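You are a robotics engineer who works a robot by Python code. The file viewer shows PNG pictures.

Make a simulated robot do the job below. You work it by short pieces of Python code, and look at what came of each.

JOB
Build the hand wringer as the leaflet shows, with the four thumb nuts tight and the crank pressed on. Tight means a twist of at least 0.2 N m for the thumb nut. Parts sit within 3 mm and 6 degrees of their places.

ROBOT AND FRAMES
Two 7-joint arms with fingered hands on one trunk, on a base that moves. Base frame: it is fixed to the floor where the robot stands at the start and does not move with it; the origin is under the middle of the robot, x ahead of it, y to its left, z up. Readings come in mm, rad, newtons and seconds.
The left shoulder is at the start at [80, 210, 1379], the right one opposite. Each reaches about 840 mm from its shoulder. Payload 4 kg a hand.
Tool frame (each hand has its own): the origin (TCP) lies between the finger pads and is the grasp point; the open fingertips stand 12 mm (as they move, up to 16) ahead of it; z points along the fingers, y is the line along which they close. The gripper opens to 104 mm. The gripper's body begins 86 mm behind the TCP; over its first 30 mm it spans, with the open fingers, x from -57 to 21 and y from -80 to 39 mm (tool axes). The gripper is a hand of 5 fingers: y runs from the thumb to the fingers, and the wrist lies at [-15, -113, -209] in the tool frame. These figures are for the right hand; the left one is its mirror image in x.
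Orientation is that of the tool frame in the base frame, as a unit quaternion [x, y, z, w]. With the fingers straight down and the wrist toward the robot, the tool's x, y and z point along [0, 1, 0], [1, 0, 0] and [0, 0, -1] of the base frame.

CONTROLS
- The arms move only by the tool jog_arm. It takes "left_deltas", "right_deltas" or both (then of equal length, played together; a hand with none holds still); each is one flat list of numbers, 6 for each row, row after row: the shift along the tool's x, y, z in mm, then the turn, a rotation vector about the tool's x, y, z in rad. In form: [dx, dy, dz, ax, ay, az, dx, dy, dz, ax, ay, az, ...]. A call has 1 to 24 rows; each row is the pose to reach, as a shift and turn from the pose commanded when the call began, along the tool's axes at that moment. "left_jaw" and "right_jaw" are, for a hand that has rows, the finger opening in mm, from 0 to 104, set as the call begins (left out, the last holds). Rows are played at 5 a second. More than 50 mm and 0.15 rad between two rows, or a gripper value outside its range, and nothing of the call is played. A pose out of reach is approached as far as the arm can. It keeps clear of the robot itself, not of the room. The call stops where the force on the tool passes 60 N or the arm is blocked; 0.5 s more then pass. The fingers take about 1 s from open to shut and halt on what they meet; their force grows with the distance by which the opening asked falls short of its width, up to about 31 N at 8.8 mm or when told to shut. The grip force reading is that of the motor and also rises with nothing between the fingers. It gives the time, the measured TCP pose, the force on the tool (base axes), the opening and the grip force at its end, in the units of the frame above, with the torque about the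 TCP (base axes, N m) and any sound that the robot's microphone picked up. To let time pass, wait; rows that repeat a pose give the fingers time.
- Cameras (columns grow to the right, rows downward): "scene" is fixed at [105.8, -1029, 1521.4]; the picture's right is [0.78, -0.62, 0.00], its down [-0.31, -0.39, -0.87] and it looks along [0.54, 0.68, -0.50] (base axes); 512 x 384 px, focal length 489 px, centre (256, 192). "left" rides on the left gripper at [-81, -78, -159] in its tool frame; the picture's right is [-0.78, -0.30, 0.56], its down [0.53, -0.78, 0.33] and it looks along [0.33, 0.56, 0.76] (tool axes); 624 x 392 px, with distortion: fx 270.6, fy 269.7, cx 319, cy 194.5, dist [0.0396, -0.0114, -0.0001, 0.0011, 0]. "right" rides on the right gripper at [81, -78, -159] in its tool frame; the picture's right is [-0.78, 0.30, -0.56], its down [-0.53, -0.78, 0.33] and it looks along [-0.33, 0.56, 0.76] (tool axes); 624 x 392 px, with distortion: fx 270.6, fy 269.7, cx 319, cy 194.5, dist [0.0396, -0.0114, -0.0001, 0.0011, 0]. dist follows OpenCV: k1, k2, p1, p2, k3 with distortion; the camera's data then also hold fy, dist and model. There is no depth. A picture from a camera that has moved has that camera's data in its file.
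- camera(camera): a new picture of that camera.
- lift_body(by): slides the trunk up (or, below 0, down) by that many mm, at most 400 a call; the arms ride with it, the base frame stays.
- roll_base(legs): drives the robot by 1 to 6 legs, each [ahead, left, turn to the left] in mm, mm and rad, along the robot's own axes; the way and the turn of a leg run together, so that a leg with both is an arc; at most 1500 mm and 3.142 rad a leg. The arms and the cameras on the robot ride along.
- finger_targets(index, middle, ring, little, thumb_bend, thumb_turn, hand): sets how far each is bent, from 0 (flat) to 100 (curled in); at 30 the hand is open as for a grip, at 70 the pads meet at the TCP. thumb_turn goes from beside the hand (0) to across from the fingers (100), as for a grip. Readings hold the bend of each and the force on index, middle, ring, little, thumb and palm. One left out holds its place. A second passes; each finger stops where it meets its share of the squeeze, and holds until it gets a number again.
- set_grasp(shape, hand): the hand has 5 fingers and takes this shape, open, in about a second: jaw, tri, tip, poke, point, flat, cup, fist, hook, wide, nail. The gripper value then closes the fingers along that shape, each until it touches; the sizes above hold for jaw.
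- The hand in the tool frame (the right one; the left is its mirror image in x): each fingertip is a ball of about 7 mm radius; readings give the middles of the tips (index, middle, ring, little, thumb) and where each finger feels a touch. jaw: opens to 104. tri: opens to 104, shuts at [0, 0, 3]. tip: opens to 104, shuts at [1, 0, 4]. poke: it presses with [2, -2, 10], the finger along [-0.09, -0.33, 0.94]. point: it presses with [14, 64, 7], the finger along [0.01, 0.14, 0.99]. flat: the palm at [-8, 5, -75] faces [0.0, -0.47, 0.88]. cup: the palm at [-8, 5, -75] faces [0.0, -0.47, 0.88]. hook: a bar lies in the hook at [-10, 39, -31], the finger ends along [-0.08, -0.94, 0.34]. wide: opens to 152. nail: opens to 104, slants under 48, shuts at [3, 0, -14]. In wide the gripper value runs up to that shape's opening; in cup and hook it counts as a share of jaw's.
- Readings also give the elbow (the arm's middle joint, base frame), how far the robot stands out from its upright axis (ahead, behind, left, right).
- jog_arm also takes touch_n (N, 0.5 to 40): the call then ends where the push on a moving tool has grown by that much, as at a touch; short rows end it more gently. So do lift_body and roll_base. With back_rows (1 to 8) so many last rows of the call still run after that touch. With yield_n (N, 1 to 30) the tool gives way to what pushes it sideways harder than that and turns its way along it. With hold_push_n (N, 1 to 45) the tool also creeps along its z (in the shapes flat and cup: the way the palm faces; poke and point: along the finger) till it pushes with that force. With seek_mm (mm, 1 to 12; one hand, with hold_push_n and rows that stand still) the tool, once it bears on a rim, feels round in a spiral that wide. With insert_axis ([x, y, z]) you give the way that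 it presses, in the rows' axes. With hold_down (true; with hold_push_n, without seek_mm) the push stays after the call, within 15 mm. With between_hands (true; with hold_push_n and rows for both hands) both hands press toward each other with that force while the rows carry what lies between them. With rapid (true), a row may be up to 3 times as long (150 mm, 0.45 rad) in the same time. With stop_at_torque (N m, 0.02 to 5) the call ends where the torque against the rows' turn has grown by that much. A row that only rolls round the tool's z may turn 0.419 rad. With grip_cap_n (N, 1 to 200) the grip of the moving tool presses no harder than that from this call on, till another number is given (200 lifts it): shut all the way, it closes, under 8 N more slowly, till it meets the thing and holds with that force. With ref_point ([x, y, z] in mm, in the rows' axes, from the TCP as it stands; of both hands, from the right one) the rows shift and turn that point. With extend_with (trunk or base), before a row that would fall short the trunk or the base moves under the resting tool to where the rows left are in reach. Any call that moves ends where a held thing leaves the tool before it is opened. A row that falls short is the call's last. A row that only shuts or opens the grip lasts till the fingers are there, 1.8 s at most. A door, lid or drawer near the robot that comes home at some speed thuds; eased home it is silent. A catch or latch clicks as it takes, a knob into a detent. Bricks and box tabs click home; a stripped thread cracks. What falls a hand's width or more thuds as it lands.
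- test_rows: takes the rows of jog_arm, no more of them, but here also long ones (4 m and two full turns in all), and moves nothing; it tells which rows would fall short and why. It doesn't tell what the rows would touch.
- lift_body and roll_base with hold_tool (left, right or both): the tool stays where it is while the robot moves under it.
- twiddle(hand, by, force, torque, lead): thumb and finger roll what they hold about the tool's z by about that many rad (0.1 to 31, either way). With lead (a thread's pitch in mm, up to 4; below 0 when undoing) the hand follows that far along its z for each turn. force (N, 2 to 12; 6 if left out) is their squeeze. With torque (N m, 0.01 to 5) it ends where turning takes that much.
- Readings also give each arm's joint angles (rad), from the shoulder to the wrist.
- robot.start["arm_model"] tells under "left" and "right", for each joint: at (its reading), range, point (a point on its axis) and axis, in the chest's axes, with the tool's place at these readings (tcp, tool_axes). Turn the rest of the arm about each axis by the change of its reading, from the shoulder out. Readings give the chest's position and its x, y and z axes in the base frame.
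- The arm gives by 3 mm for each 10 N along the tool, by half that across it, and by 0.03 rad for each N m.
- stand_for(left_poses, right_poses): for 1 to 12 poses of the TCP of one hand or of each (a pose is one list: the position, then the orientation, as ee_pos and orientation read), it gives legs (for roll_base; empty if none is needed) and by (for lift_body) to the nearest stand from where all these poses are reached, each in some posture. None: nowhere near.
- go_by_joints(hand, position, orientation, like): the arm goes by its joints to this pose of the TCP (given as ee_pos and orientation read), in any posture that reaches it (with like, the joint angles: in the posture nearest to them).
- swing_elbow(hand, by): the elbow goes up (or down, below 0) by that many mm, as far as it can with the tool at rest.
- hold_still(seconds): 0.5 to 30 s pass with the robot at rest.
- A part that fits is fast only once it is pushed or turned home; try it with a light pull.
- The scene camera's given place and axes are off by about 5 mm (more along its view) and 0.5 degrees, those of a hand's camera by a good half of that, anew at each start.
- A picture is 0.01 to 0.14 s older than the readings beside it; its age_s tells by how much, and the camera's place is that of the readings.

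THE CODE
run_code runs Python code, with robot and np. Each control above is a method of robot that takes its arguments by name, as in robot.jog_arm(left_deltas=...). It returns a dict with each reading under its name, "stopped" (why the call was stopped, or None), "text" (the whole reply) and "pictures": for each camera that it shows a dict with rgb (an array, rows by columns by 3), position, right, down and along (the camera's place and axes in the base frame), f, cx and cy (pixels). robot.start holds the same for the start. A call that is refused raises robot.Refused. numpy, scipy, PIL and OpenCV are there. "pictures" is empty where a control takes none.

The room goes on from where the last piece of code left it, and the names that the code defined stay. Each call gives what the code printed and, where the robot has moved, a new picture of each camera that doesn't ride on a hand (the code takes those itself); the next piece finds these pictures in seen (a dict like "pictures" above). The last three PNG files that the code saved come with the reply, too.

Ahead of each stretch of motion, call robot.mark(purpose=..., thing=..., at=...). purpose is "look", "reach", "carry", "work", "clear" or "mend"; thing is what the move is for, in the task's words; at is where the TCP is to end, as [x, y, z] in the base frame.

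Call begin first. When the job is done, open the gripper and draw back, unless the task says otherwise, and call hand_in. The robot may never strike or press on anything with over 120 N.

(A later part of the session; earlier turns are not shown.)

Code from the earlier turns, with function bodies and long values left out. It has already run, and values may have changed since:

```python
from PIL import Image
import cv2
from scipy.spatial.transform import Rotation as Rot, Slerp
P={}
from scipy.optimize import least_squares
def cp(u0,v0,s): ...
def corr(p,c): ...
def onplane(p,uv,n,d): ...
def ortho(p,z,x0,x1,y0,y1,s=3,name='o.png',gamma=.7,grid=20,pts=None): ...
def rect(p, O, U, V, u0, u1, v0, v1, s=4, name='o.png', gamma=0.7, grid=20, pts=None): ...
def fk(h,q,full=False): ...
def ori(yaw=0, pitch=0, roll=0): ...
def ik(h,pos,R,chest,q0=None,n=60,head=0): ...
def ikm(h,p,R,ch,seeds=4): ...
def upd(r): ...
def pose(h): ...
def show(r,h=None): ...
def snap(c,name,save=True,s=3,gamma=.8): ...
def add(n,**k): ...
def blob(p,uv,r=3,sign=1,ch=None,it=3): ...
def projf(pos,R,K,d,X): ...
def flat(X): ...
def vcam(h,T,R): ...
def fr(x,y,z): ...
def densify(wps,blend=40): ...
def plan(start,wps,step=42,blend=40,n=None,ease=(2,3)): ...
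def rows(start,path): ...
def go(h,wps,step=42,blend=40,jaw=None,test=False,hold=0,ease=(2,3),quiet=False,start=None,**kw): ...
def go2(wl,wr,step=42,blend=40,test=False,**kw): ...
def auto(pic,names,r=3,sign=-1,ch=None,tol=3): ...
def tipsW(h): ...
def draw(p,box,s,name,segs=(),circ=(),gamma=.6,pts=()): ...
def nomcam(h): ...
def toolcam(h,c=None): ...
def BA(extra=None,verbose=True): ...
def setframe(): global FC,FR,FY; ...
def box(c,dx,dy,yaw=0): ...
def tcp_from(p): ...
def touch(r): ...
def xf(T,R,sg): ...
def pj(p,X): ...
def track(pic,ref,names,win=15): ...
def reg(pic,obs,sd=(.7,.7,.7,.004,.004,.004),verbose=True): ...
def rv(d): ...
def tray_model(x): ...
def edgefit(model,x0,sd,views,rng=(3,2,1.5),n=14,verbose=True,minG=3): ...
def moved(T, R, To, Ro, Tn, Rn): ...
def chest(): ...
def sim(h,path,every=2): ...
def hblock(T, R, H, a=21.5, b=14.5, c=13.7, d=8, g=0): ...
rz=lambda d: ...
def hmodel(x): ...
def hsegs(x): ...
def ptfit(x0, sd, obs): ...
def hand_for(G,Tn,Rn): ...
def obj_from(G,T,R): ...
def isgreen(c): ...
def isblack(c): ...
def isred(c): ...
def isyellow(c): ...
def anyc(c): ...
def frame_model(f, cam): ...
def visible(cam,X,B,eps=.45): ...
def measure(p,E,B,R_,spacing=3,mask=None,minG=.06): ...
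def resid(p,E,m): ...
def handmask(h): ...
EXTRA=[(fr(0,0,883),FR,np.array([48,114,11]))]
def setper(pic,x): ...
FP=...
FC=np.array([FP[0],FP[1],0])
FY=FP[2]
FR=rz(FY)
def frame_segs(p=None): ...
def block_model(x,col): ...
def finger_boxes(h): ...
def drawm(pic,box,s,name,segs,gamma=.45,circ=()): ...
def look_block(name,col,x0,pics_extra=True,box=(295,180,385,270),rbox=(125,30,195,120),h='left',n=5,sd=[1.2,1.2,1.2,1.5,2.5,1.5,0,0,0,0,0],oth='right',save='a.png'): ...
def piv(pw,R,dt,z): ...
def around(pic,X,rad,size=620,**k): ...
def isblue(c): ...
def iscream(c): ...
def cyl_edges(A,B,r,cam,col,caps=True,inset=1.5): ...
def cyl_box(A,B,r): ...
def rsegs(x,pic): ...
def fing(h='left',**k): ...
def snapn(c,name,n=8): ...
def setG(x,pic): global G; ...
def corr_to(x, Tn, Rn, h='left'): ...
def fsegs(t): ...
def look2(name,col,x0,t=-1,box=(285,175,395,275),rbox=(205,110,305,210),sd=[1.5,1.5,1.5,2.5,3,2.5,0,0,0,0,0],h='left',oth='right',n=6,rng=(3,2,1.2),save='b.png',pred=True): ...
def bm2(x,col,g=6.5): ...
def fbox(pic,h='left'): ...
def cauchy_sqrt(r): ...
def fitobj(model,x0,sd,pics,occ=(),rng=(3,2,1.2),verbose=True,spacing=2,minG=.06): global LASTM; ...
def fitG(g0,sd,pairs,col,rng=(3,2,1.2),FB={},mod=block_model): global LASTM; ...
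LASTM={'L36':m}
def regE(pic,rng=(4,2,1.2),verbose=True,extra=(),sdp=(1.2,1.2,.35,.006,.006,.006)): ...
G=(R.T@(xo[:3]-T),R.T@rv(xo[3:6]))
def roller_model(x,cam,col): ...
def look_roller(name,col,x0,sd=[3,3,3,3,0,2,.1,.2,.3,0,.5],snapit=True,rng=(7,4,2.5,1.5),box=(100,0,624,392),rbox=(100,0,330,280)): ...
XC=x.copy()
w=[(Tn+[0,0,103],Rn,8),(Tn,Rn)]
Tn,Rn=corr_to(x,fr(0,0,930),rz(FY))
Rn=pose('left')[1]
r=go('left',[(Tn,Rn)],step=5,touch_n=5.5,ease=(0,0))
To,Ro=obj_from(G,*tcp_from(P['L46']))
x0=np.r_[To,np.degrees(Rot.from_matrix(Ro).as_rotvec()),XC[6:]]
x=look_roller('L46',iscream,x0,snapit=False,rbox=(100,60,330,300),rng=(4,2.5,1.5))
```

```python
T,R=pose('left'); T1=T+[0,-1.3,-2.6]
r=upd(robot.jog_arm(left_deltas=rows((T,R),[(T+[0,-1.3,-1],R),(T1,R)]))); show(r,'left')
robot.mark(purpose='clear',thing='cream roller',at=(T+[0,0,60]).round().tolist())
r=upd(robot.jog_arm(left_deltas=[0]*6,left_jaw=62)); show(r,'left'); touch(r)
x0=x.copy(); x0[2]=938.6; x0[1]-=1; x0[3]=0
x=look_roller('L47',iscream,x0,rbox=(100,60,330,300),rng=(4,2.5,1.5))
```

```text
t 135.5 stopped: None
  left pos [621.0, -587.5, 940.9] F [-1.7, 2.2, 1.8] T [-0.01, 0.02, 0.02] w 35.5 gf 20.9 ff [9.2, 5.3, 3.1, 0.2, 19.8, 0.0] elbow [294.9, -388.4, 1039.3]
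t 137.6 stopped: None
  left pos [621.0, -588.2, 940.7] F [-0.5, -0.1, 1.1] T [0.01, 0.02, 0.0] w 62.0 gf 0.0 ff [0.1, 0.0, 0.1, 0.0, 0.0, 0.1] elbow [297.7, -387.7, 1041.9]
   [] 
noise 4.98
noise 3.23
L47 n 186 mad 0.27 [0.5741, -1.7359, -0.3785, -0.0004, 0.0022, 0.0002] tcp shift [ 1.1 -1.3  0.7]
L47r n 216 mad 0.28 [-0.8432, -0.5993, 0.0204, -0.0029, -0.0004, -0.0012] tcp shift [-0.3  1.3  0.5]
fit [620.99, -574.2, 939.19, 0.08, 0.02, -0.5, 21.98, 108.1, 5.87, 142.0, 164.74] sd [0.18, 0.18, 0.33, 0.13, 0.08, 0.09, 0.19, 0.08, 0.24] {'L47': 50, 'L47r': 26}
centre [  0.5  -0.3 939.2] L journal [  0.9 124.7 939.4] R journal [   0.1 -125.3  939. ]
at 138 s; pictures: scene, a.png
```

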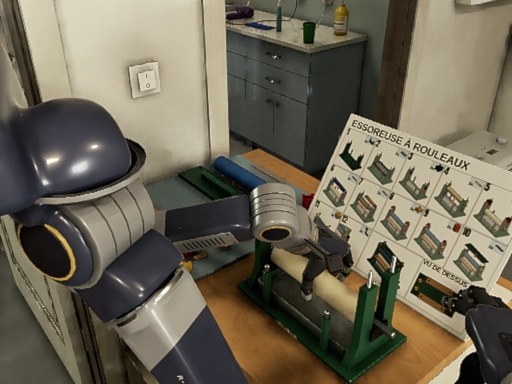

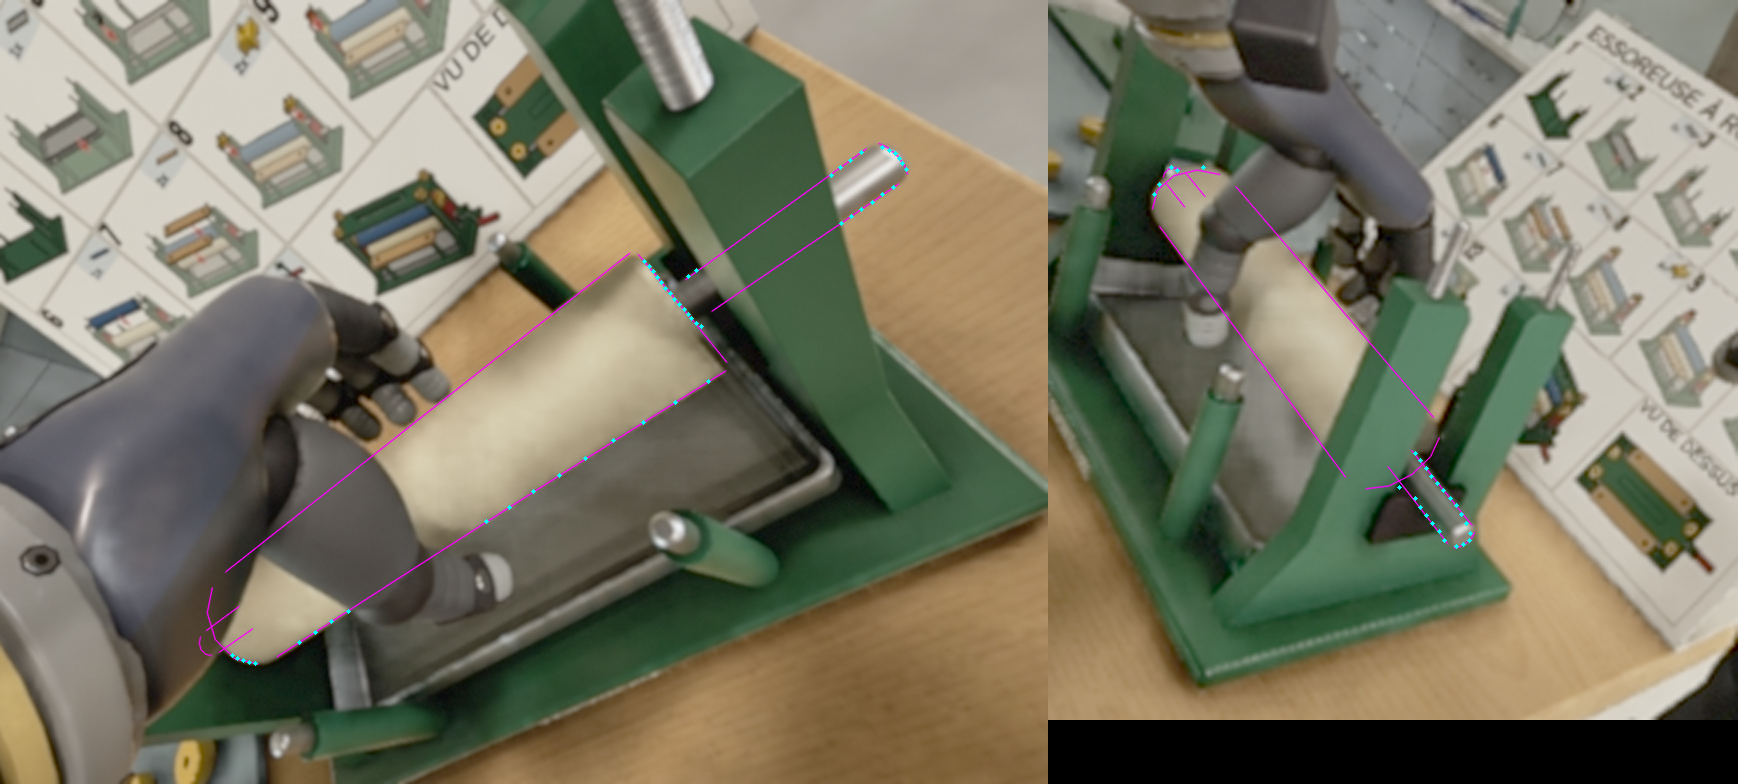

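```python
EXTRA.append(cyl_box(fr(0,-108,939),fr(0,108,939),27)); EXTRA.append(cyl_box(fr(0,-166,939),fr(0,142,939),8))
for t in(1,-1): EXTRA.append((fr(0,t*124.9,927),FR,np.array([21,15,13])))
XR=np.array([0,0,0,0,0,0,43,20,14.2,12.9,8.9])
regE('R12',verbose=False)
x0=XR.copy(); x0[:6]=[523,-267,867.8,0,0,92]
ims=[around(p,x0[:3]+[0,0,20],45,size=620,segs=hsegs(x0),gamma=.5) for p in('L28','L22','R16')]
xr1=fitobj(lambda x,c:block_model(x,isred),x0,[5,5,.3,0,0,8,1.5,.2,.1,.2,.1],['L28','L22','R16'],(),rng=(9,6,4,2.5,1.5))
ims2=[around(p,xr1[:3]+[0,0,20],45,size=620,segs=hsegs(xr1),gamma=.5) for p in('L28','L22','R16')]
Image.fromarray(np.vstack([np.hstack(ims),np.hstack(ims2)])).save('a.png')
```

```text
L28 cp(293,0,6.078)
L22 cp(520,294,6.327)
R16 cp(15,69,18.235)
fit [526.56, -266.93, 867.81, 0.0, 0.0, 91.48, 46.32, 19.86, 13.88, 12.98, 8.7] sd [0.09, 0.11, 0.23, 0.15, 0.24, 0.12, 0.05, 0.16, 0.05] {'L28': 115, 'L22': 118, 'R16': 87}
L28 cp(292,0,6.078)
L22 cp(515,294,6.327)
R16 cp(18,70,18.235)
at 138 s; pictures: a.png
```

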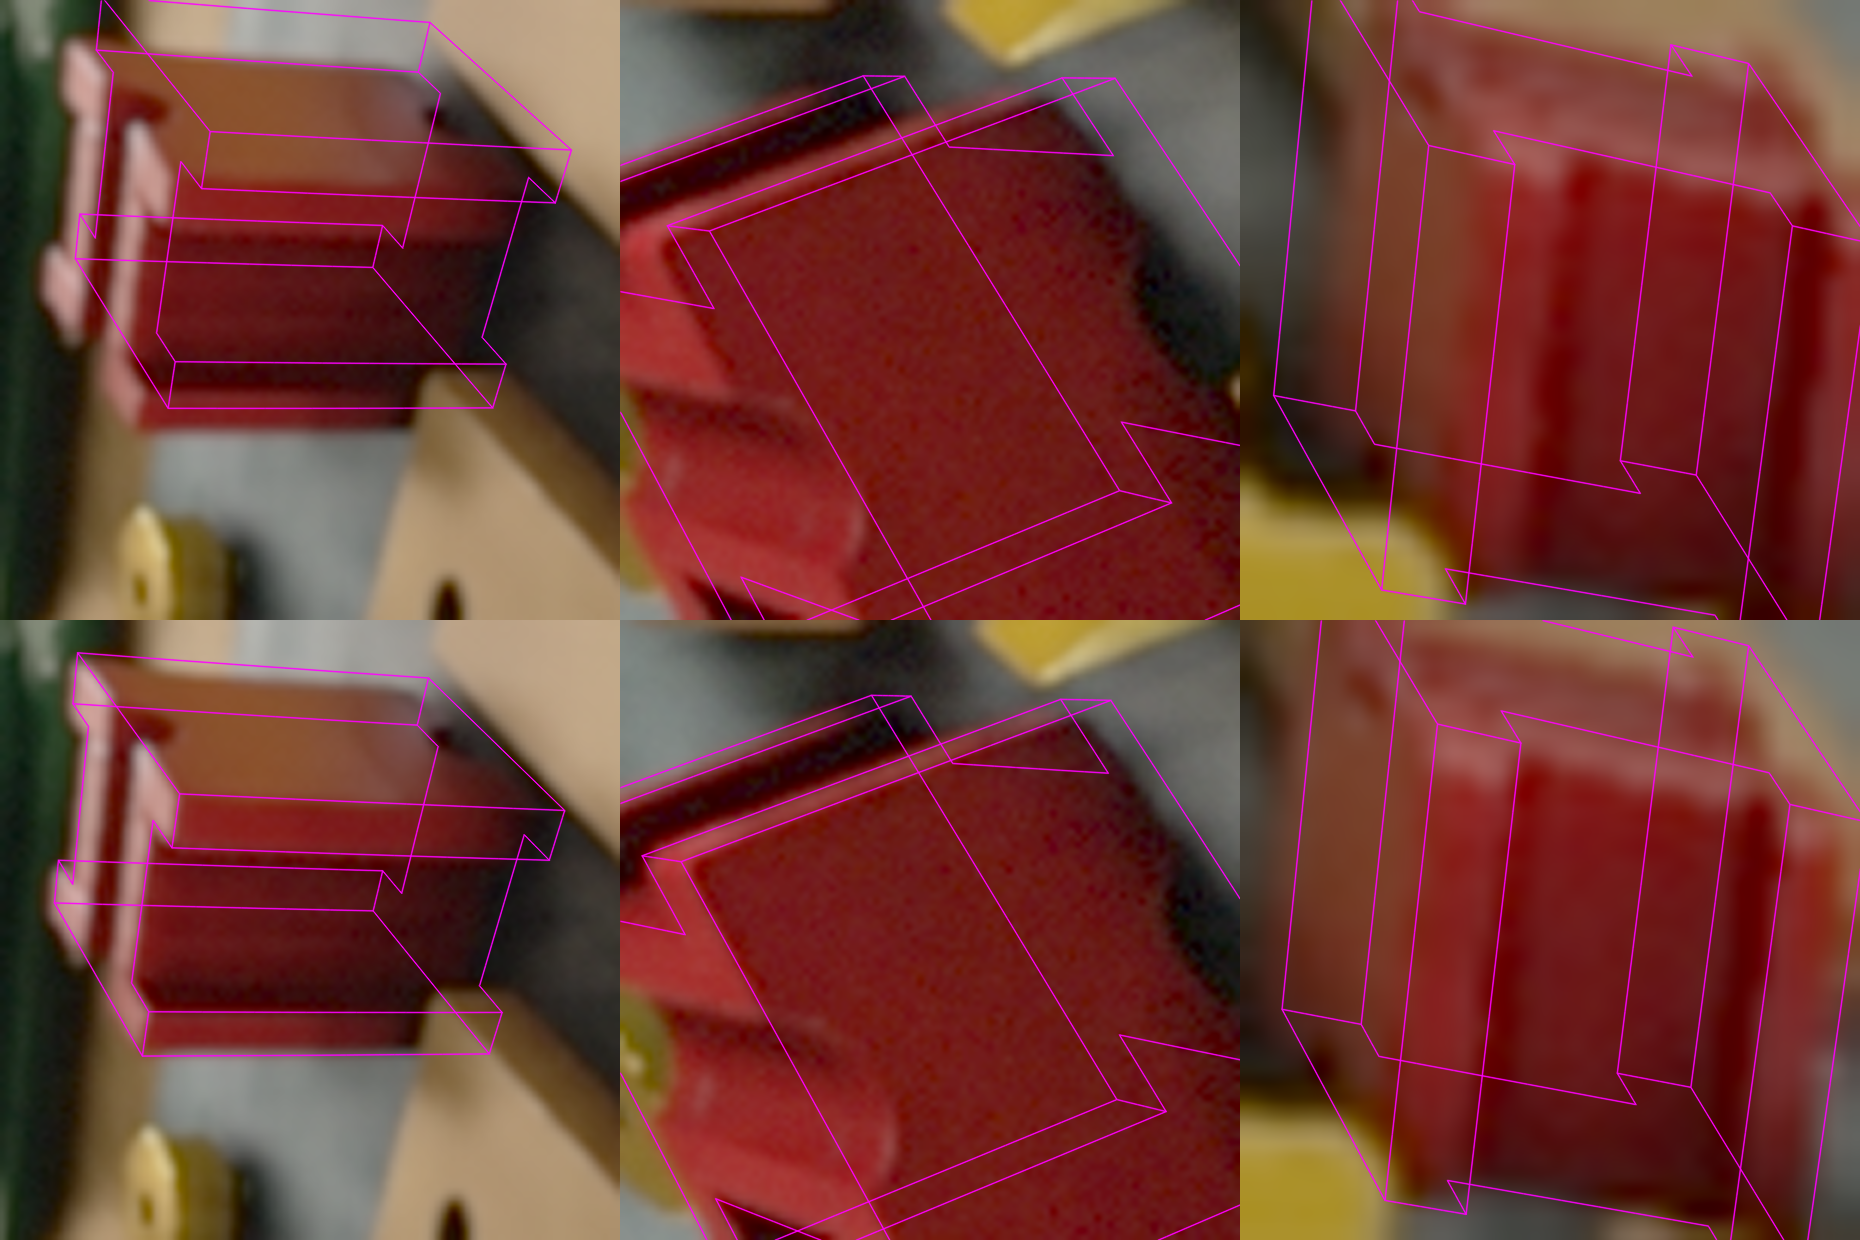

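```python
T,R=pose('left'); Rg=ori(1.5,0,0); Tg=np.array([526.5,-268,908.])
robot.mark(purpose='reach',thing='red bearing block',at=Tg.round().tolist())
w=[(T+[0,0,150],R,55),(np.array([560,-390,1100.]),Rg,60),(Tg+[0,-5,85],Rg,30),(Tg+[0,0,36],Rg)]
go('left',w,step=42,test=True); print(ikm('left',Tg,Rg,chest())[1:])
r=go('left',w,step=42,jaw=54); touch(r)
snapn('left','L48',5)
x0=xr1.copy(); x0[2]=869; x0[6:]=XR[6:]; x0[6]=43.5
x=fitobj(lambda x,c:block_model(x,isred),x0,[3,3,1,0,0,3,.5,.1,.05,.1,.05],['L48'],finger_boxes('left'),rng=(5,3,2,1.5))
drawm('L48',(270,150,450,330),6,'a.png',hsegs(x),gamma=.5); snap('right','R17');
```

```text
16 rows; every row is in reach
left fingertips at the last pose, as now bent (base frame): [[562.0, -272.0, 935.0], [560.0, -255.0, 935.0], [561.0, -239.0, 938.0], [562.0, -223.0, 951.0], [485.0, -268.0, 936.0]]
(np.float64(1.5622992538004813e-13), np.float64(0.38773159003805624), array([ 168.84250522, -167.18635102,  965.32487618]))
t 141.2 stopped: None
  left pos [524.5, -267.4, 940.6] F [-0.3, 0.2, 0.1] T [-0.01, 0.02, 0.03] w 53.5 gf 0.0 ff [0.0, 0.1, 0.1, 0.0, 0.0, 0.0] elbow [200.8, -145.5, 961.5]
  err [-2.   0.6 -3.4] [-0.41  0.08  0.44]
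   [] 
fit [525.09, -266.76, 867.88, 0.0, 0.0, 92.15, 43.4, 19.97, 14.18, 12.95, 8.87] sd [0.3, 0.28, 0.75, 0.29, 0.38, 0.09, 0.05, 0.09, 0.05] {'L48': 106}
at 141 s; pictures: scene, a.png, right.png
```

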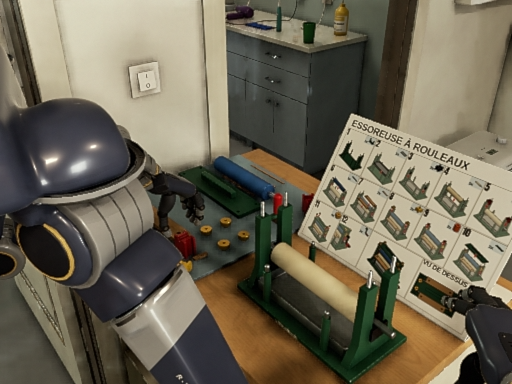

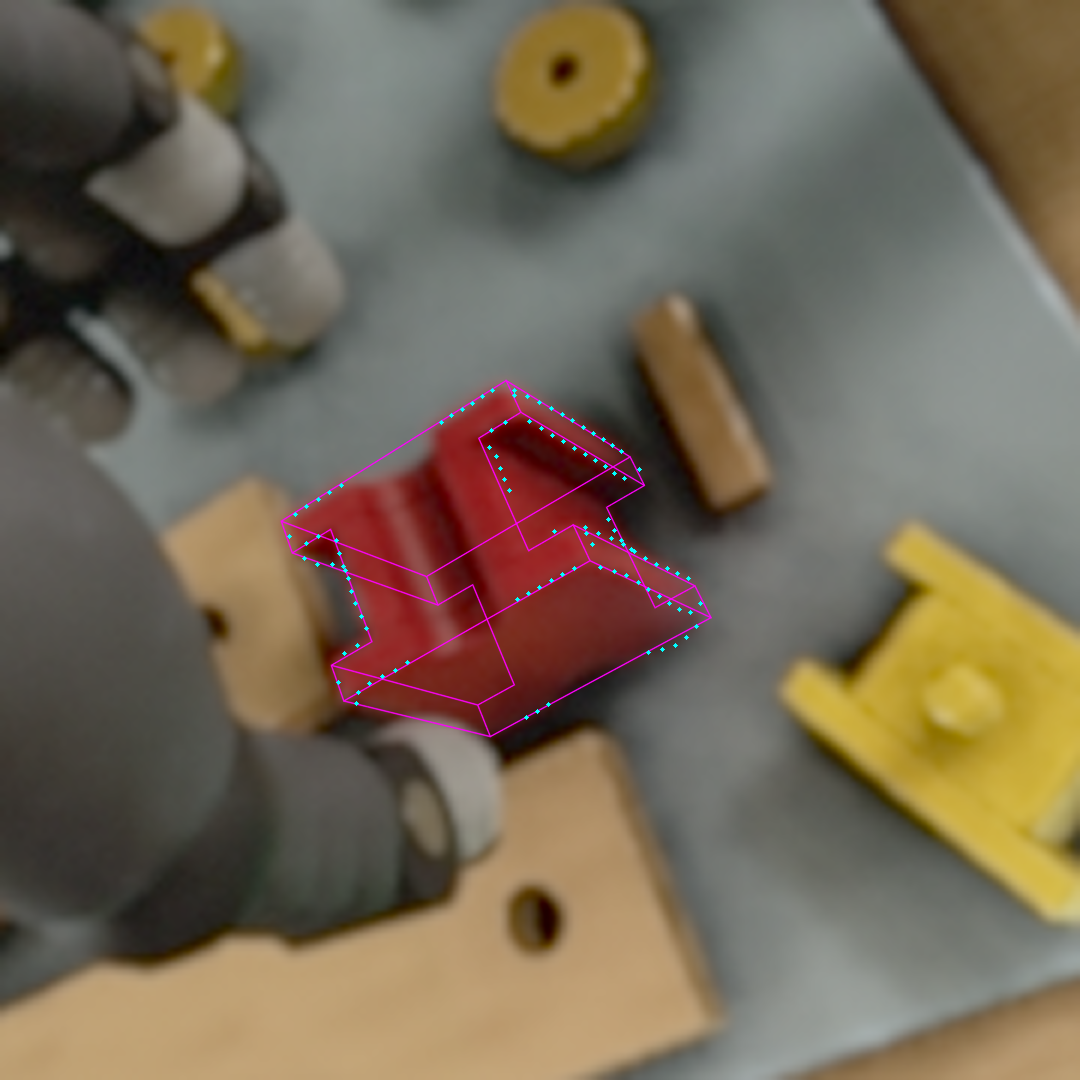

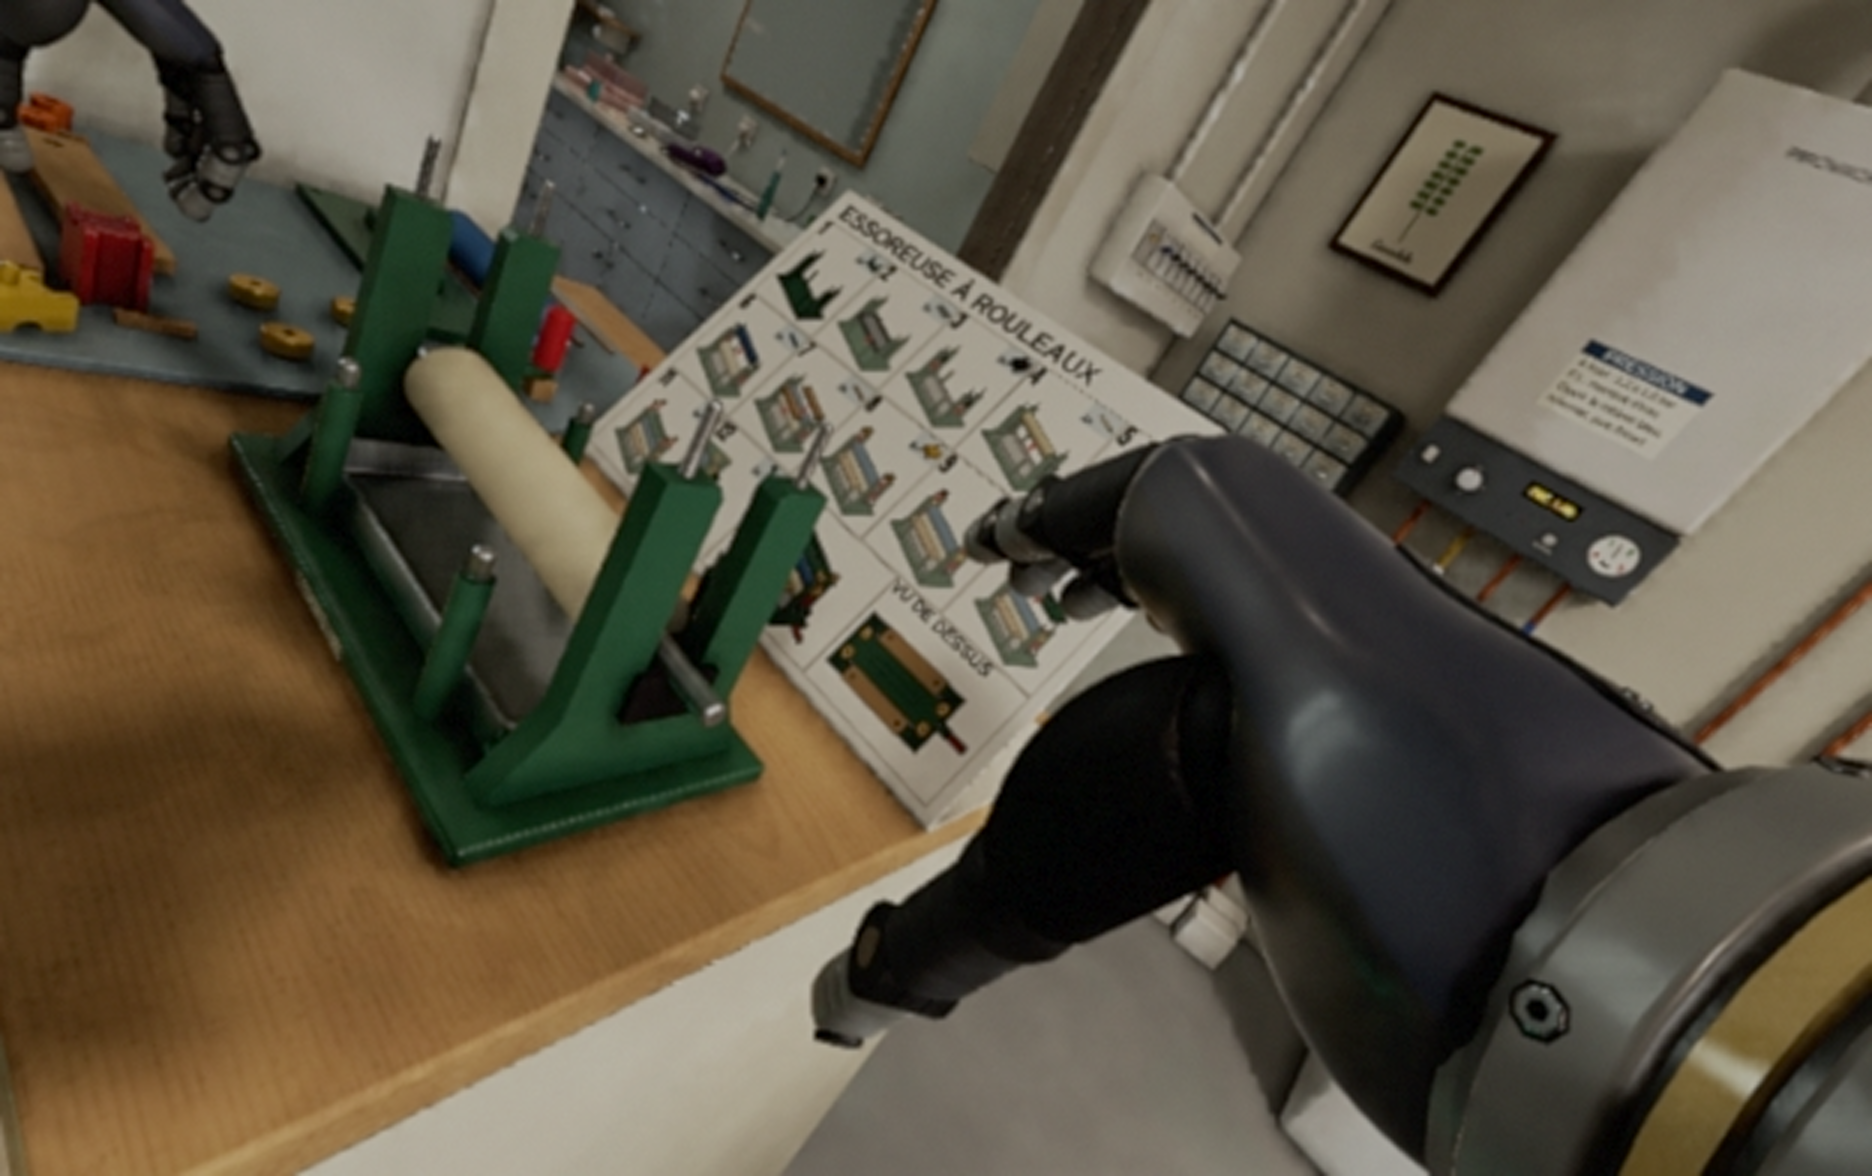

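```python
xr=x.copy(); Rg=ori(xr[5]-90,0,0); Tg=np.array([xr[0]-.8,xr[1],xr[2]+38.3])-Rg[:,0]*1.5
r=go('left',[(Tg+[0,0,22],Rg,8),(Tg,Rg)],step=10,touch_n=3,grip_cap_n=24); touch(r)
print(((tipsW('left')-xr[:3])@rz(xr[5])).round(1))
r=fing(index=70,middle=70,thumb_bend=70)
snapn('left','L49',5)
x=fitobj(lambda x,c:block_model(x,isred),np.r_[xr[:6],XR[6:]],[3,2,.5,2,2,4,0,0,0,0,0],['L49'],finger_boxes('left'),rng=(5,3,2,1.5))
print(((tipsW('left')-x[:3])@rv(x[3:6])).round(1))
drawm('L49',(270,150,450,330),6,'a.png',hsegs(x),gamma=.5);
```

```text
t 143.1 stopped: None
  left pos [523.4, -266.5, 905.3] F [-0.1, -0.4, 1.3] T [-0.01, 0.02, -0.02] w 53.5 gf 0.0 ff [0.1, 0.0, 0.0, 0.1, 0.1, 0.0] elbow [190.5, -101.1, 974.5]
  err [-0.9  1.8 -0.9] [ 0.24 -0.08 -0.2 ]
   [] 
[[ -5.4 -32.9  33.9]
 [ 11.9 -32.3  33.5]
 [ 27.4 -33.2  36.8]
 [ 43.4 -33.6  49.8]
 [  0.9  36.9  34.8]]
t 144.4 None bend [53.0, 55.0, 49.0, 49.0, 70.0, 100.0] ff [4.4, 7.6, 0.1, 0.1, 11.9, 0.0] w 24.0 F [0.12, 0.01, 1.3] 
  tips [[-7.0, 24.7, 7.5], [14.1, 22.9, 9.1], [27.2, 34.8, 0.8], [43.3, 35.1, -12.1], [-1.5, -13.6, 5.7]] [[-8.3, 20.0, 6.8], [12.2, 17.9, 7.9], None, None, [-0.3, -7.4, 5.0]]
noise 4.03
fit [522.54, -268.28, 867.85, 3.14, 0.38, 96.88, 43.0, 20.0, 14.2, 12.9, 8.9] sd [0.52, 0.38, 0.45, 0.52, 0.73, 0.43] {'L49': 77}
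[[ -7.4 -22.7  33.5]
 [ 13.7 -22.8  31.2]
 [ 26.  -35.5  39.6]
 [ 42.4 -36.7  52.1]
 [  1.4  15.   33.6]]
at 144 s; pictures: scene, a.png
```

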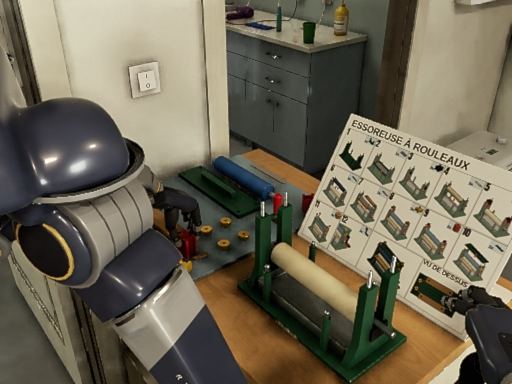

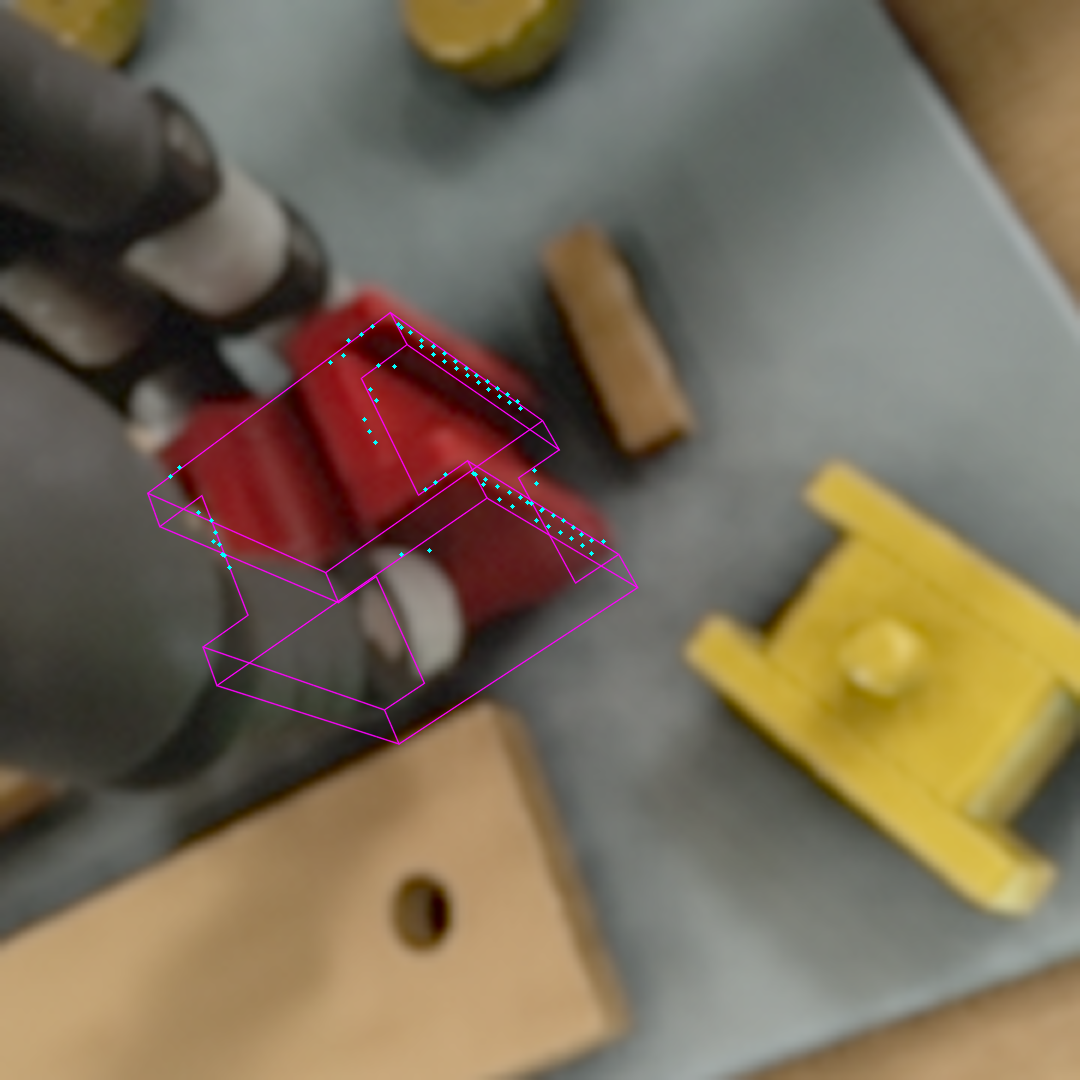

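```python
def seed(r,xo,h='left',w=14.2):
    # block pose from the three touch points; keeps height and position along the flange
    T,R=pose(h); c=[np.array(q) for q in (r[h+'_touch'][0],r[h+'_touch'][1],r[h+'_touch'][4])]; c=[T+R@q for q in c]
    u=c[1]-c[0]; u[2]=0; u/=np.linalg.norm(u); u*=np.sign(u@rz(xo[5])[:,0]); n=np.cross([0,0,1],u); x=xo.copy()
    x[:3]+=n*(((c[0]+c[1])/2+c[2])/2-xo[:3])@n*1 if 0 else n*float((((c[0]+c[1])/2+c[2])/2-xo[:3])@n); x[5]=np.degrees(np.arctan2(u[1],u[0])); return x
x0=seed(r,np.r_[xr[:6],43.4,XR[7:]]); print(x0.round(1))
x=fitobj(lambda x,c:block_model(x,isred),x0,[1,2,.5,2,2,3,0,0,0,0,0],['L49'],finger_boxes('left'),rng=(3,2,1.5))
print(((tipsW('left')-x[:3])@rv(x[3:6])).round(1)); drawm('L49',(270,150,450,330),6,'a.png',hsegs(x),gamma=.5)
XR[6]=43.4; T,R=pose('left'); G=(R.T@(x[:3]-T),R.T@rv(x[3:6]))
Tn,Rn=hand_for(G,fr(0,-124.9,1036),rz(FY)); print(Tn)
w=[(T+[0,0,60],R,30),(np.array([575,-345,Tn[2]+48]),ori(-30,0,0),60),(Tn+[-5,130,48],ori(-75,0,0),50),(Tn+[0,0,42],Rn,22),(Tn,Rn)]
go('left',w,step=42,test=True); print(ikm('left',Tn,Rn,chest())[1:],ikm('left',Tn+[0,0,-85],Rn,chest())[1:])
```

```text
[ 528.1 -266.3  867.9    0.     0.    97.8   43.4   20.    14.2   12.9
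    8.9]
fit [528.21, -268.82, 867.47, 0.49, 2.15, 96.14, 43.4, 20.0, 14.2, 12.9, 8.9] sd [0.3, 0.25, 0.42, 0.32, 0.45, 0.31] {'L49': 107}
[[ -7.6 -17.5  33.2]
 [ 13.6 -17.3  31.9]
 [ 25.6 -29.9  40.9]
 [ 41.4 -30.9  54.1]
 [  0.7  20.3  33.9]]
[ 620.87763777 -691.97586546 1076.06755513]
18 rows; every row is in reach
left fingertips at the last pose, as now bent (base frame): [[614.0, -717.0, 1066.0], [634.0, -716.0, 1064.0], [647.0, -729.0, 1073.0], [662.0, -731.0, 1086.0], [622.0, -679.0, 1067.0]]
(np.float64(2.211881824906919e-13), np.float64(0.5545949161629493), array([ 456.07274887, -365.31623176, 1168.76241133])) (np.float64(5.203295818598424e-13), np.float64(0.5254322104277018), array([ 438.09297403, -362.50960009, 1128.63420828]))
at 144 s; pictures: scene, a.png
```

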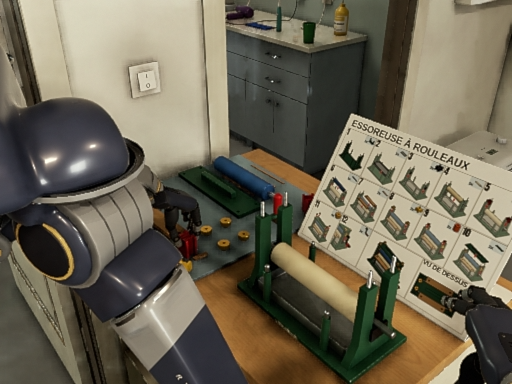

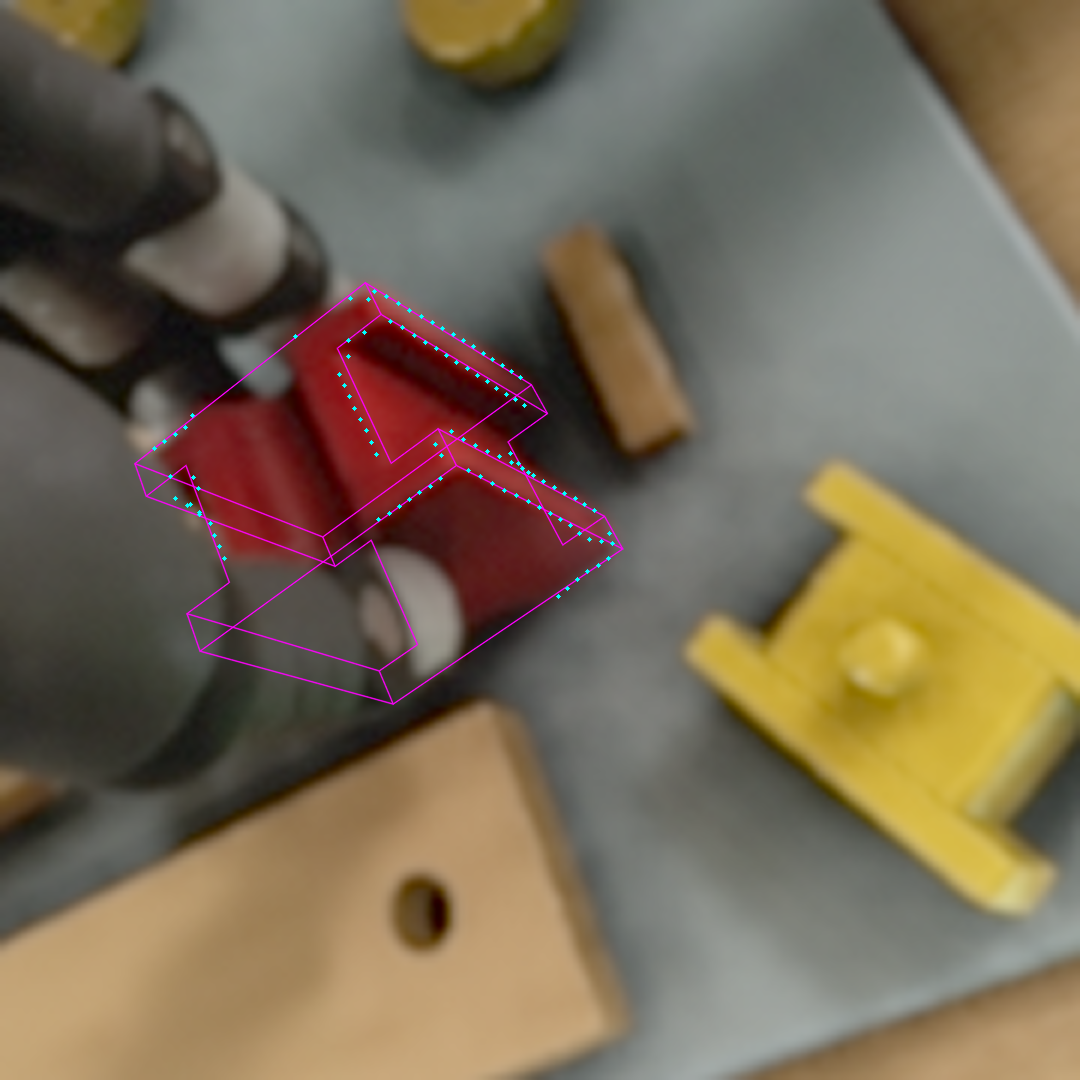

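```python
robot.mark(purpose='carry',thing='red bearing block',at=(Tn+[0,0,-85]).round().tolist())
r=go('left',w,step=42); touch(r)
x=look2('L50',isred,XR,box=(285,185,395,285),rbox=(205,85,325,205))
print(((tipsW('left')-x[:3])@rv(x[3:6])).round(1))
```

```text
t 148.4 stopped: None
  left pos [623.8, -691.7, 1072.4] F [0.5, 0.1, -0.1] T [0.01, -0.04, -0.02] w 24.0 gf 12.2 ff [4.2, 8.3, 0.0, 0.1, 12.3, 0.0] elbow [371.7, -451.6, 1213.5]
  err [ 2.9  0.3 -3.7] [0.04 0.05 0.27]
   ['left_touch: [[-7.6, 20.2, 7.3], [13.3, 19.9, 8.2], -, -, [2.6, -7.4, 5.0]]'] 
noise 3.86
L50 n 69 mad 0.49 [-0.3858, -0.4212, -0.021, 0.0018, 0.003, -0.0014] tcp shift [ 0.7 -0.3  0.7]
L50r n 271 mad 0.34 [-0.8525, -0.589, 0.0135, -0.002, 0.0001, -0.0001] tcp shift [-0.4  1.2  0.3]
pred [   2.1 -124.2 1032.8] [ 0.2 -0.1  0.2]
fit [624.79, -696.14, 1033.08, 2.98, -2.72, -3.02, 43.4, 20.0, 14.2, 12.9, 8.9] sd [0.14, 0.19, 0.19, 0.34, 0.28, 0.33] {'L50': 113, 'L50r': 78}
in frame [   5.  -122.2 1033.1] [ 3.  -2.7 -2.7]
Traceback (most recent call last):
  File "code107", line 3, in <module>
    x=look2('L50',isred,XR,box=(285,185,395,285),rbox=(205,85,325,205))
  File "code82", line 11, in look2
    Image.fromarray(np.hstack(ims)).save(save); return x
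                    ~~~~~~~~~^^^^^
ValueError: all the input array dimensions except for the concatenation axis must match exactly, but along dimension 0, the array at index 0 has size 900 and the array at index 1 has size 840
at 148 s; pictures: scene
```

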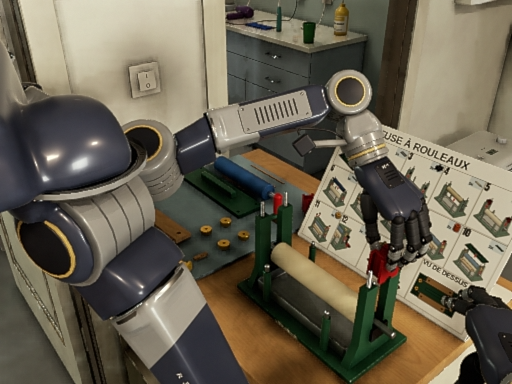

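```python
def hs(ims):
    Hh=max(i.shape[0] for i in ims); return np.hstack([np.pad(i,((0,Hh-i.shape[0]),(0,0),(0,0))) for i in ims])
def look2(name,col,x0,t=-1,sd=[1.5,1.5,1.5,2.5,3,2.5,0,0,0,0,0],h='left',oth='right',n=6,rng=(4,3,2,1.2),save='b.png',pred=True,rad=42):
    x=np.array(x0,float); snapn(h,name,n)
    if pred:
        To,Ro=obj_from(G,*tcp_from(P[name])); x[:3]=To; x[3:6]=np.degrees(Rot.from_matrix(Ro).as_rotvec())
    ob=finger_boxes(h)+[(x[:3]+[0,0,x[6]/2],rv(x[3:6]),np.array([22,16,x[6]/2+2]))]
    regE(name,rng=(6,4,2,1.2),extra=ob); pics=[name]
    if oth: snapn(oth,name+'r',n); regE(name+'r',extra=ob); pics.append(name+'r')
    if pred:
        To,Ro=obj_from(G,*tcp_from(P[name])); x[:3]=To; x[3:6]=np.degrees(Rot.from_matrix(Ro).as_rotvec())
    print('pred',(FR.T@(x[:3]-FC)).round(1),(x[3:6]-[0,0,FY]).round(1))
    x=fitobj(lambda x,c:block_model(x,col),x,sd,pics,finger_boxes(h)+EXTRA,rng=rng); print('in frame',(FR.T@(x[:3]-FC)).round(1),(x[3:6]-[0,0,FY]).round(1))
    ims=[]
    for p in pics:
        c=x[:3]+[0,0,x[6]/2-6]; u=pj(P[p],c); hh=int(rad*P[p]['f']/np.linalg.norm(c-P[p]['position'])); u0=int(np.clip(u[0]-hh,0,624-2*hh)); v0=int(np.clip(u[1]-hh,0,392-2*hh))
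        ims.append(drawm(p,(u0,v0,u0+2*hh,v0+2*hh),int(950//(2*hh)),None,fsegs(t)+hsegs(x),gamma=.45))
    Image.fromarray(hs(ims)).save(save); return x
x=look2('L50',isred,XR)
print(((tipsW('left')-x[:3])@rv(x[3:6])).round(1))
```

```text
noise 13.2
L50 n 68 mad 0.54 [-0.4064, -0.4886, -0.0241, 0.0021, 0.0031, -0.0016] tcp shift [ 0.7 -0.4  0.7]
L50r n 268 mad 0.32 [-0.8304, -0.6152, 0.012, -0.0022, 0.0, -0.0001] tcp shift [-0.4  1.2  0.4]
pred [   2.2 -124.2 1032.8] [ 0.2 -0.2  0.2]
fit [624.29, -696.18, 1033.16, 3.12, -2.41, -2.5, 43.4, 20.0, 14.2, 12.9, 8.9] sd [0.17, 0.2, 0.2, 0.34, 0.33, 0.32] {'L50': 111, 'L50r': 77}
in frame [   4.5 -122.2 1033.2] [ 3.1 -2.4 -2.2]
[[ -6.6 -18.8  32.6]
 [ 12.7 -19.3  31.9]
 [ 27.1 -28.9  40.6]
 [ 43.5 -28.6  53.1]
 [  2.8  18.6  32.5]]
at 148 s; pictures: b.png
```

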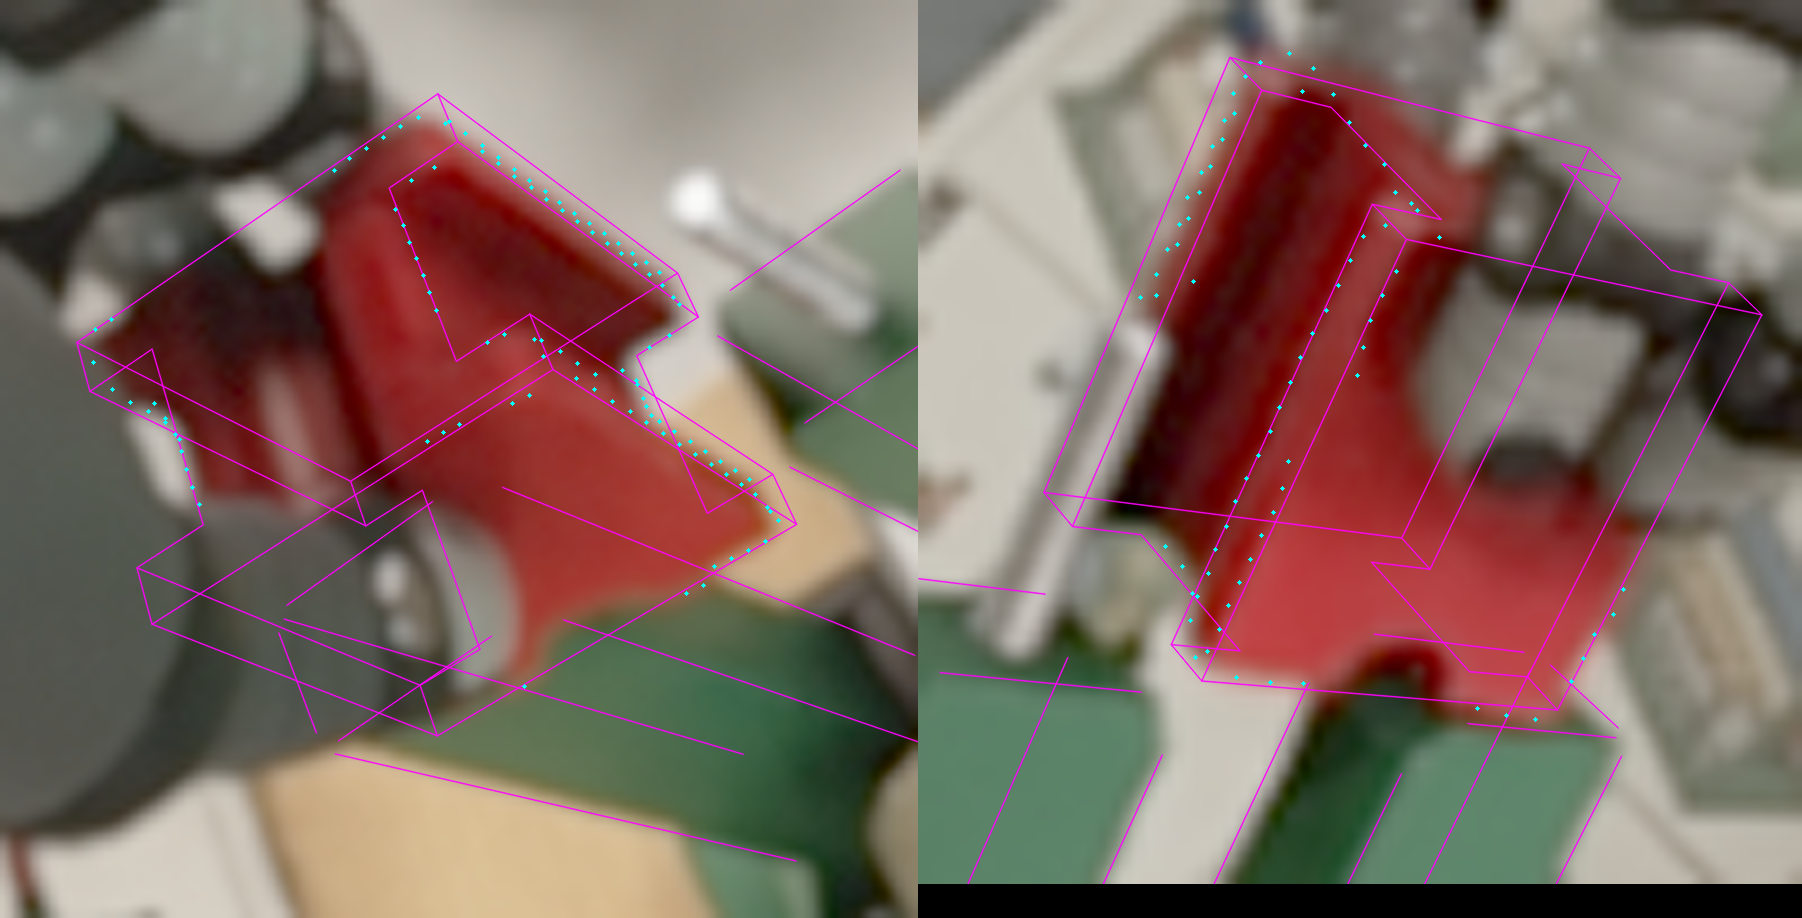

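```python
from scipy.spatial import ConvexHull
def boxmask(p,B,S=4):
    m=np.zeros((p['rgb'].shape[0]*S,p['rgb'].shape[1]*S),np.uint8); sg=np.array([[a,b,c] for a in(-1,1) for b in(-1,1) for c in(-1,1)])
    for c,R,hf in B:
        U=(pj(p,c+(sg*hf)@R.T)+.5)*S-.5; cv2.fillConvexPoly(m,(U[ConvexHull(U).vertices]*16).astype(np.int32),1,cv2.LINE_8,4)
    return m
def sil_measure(p,E,B,occ,R_,col,spacing=1.5,S=4):
    xor=lambda c:np.array([col(c)[0]!=col(c)[1]]); E2=[(a,b,xor) for a,b,_ in E]
    m=measure(p,E2,B+occ,R_,spacing=spacing,minG=.1)
    if not len(m): return m
    A=np.array([e[0] for e in E]);Bb=np.array([e[1] for e in E]); k=m[:,0].astype(int); U=pj(p,A[k]+m[:,1:2]*(Bb[k]-A[k])); mk=boxmask(p,B,S)
    f=lambda q:mk[np.clip(((q[:,1]+.5)*S-.5).round().astype(int),0,mk.shape[0]-1),np.clip(((q[:,0]+.5)*S-.5).round().astype(int),0,mk.shape[1]-1)]
    return m[f(U+.7*m[:,4:6])!=f(U-.7*m[:,4:6])]
def fitsil(x0,sd,pics,col,occ,rng=(4,3,2,1.5),mod=block_model,shrink=True):
    x0=np.array(x0,float);x=x0.copy();sd=np.array(sd,float); free=sd>0
    for R_ in rng:
        MS={i:sil_measure(P[i],*mod(x,col),frame_model(FP,P[i]['position'])[1]+list(occ),R_,col) for i in pics}
        sg={}
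        for i in pics:
            m=MS[i]; E,B=mod(x,col); mk=boxmask(P[i],B); A=np.array([e[0] for e in E]);Bb=np.array([e[1] for e in E]); k=m[:,0].astype(int); q=pj(P[i],A[k]+m[:,1:2]*(Bb[k]-A[k]))+.7*m[:,4:6]
            sg[i]=np.where(mk[((q[:,1]+.5)*4-.5).round().astype(int),((q[:,0]+.5)*4-.5).round().astype(int)]>0,-1,1)
        def res(z):
            y=x0.copy();y[free]=z[:-len(pics)]; b=z[-len(pics):]
            return np.concatenate([cauchy_sqrt((resid(P[i],mod(y,col)[0],MS[i])-b[j]*sg[i])/.5)*.7 for j,i in enumerate(pics)]+[(z[:-len(pics)]-x0[free])/sd[free],(b-.6)/.3])
        s=least_squares(res,np.r_[x[free],[.6]*len(pics)]); x[free]=s.x[:-len(pics)]
    global LASTM; LASTM=MS
    print('silfit',x.round(2).tolist(),'bias',s.x[-len(pics):].round(2),'sd',np.sqrt(np.diag(np.linalg.inv(s.jac.T@s.jac))).round(2).tolist(),{i:len(MS[i]) for i in pics},'cost',round(s.cost,1)); return x
def showfit(pics,x,t=-1,rad=42,save='b.png'):
    ims=[]
    for p in pics:
        c=x[:3]+[0,0,x[6]/2-6]; u=pj(P[p],c); hh=int(rad*P[p]['f']/np.linalg.norm(c-P[p]['position'])); u0=int(np.clip(u[0]-hh,0,P[p]['rgb'].shape[1]-2*hh)); v0=int(np.clip(u[1]-hh,0,P[p]['rgb'].shape[0]-2*hh))
        ims.append(drawm(p,(u0,v0,u0+2*hh,v0+2*hh),int((1900/len(pics) if len(pics)>1 else 1000)//(2*hh)),None,fsegs(t)+hsegs(x),gamma=.45))
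    Image.fromarray(hs(ims)).save(save)
def infr(x): print('in frame',(FR.T@(x[:3]-FC)).round(1),(x[3:6]-[0,0,FY]).round(1))
x1=fitsil(x,[2,2,2,3,3,3,.5,0,0,0,0],['L50','L50r'],isred,finger_boxes('left')); infr(x1); showfit(['L50','L50r'],x1)
print(((tipsW('left')-x1[:3])@rv(x1[3:6])).round(1))
```

```text
silfit [624.88, -696.06, 1032.77, 4.3, -1.48, -3.84, 43.51, 20.0, 14.2, 12.9, 8.9] bias [0.78 0.46] sd [0.2, 0.28, 0.28, 0.74, 0.48, 0.47, 0.4, 0.13, 0.15] {'L50': 69, 'L50r': 38} cost 9.2
in frame [   5.1 -122.1 1032.8] [ 4.3 -1.5 -3.5]
[[ -7.2 -18.5  33.3]
 [ 12.1 -18.5  32.9]
 [ 26.6 -27.6  42. ]
 [ 42.7 -26.6  54.8]
 [  1.3  19.1  32.6]]
at 148 s; pictures: b.png
```

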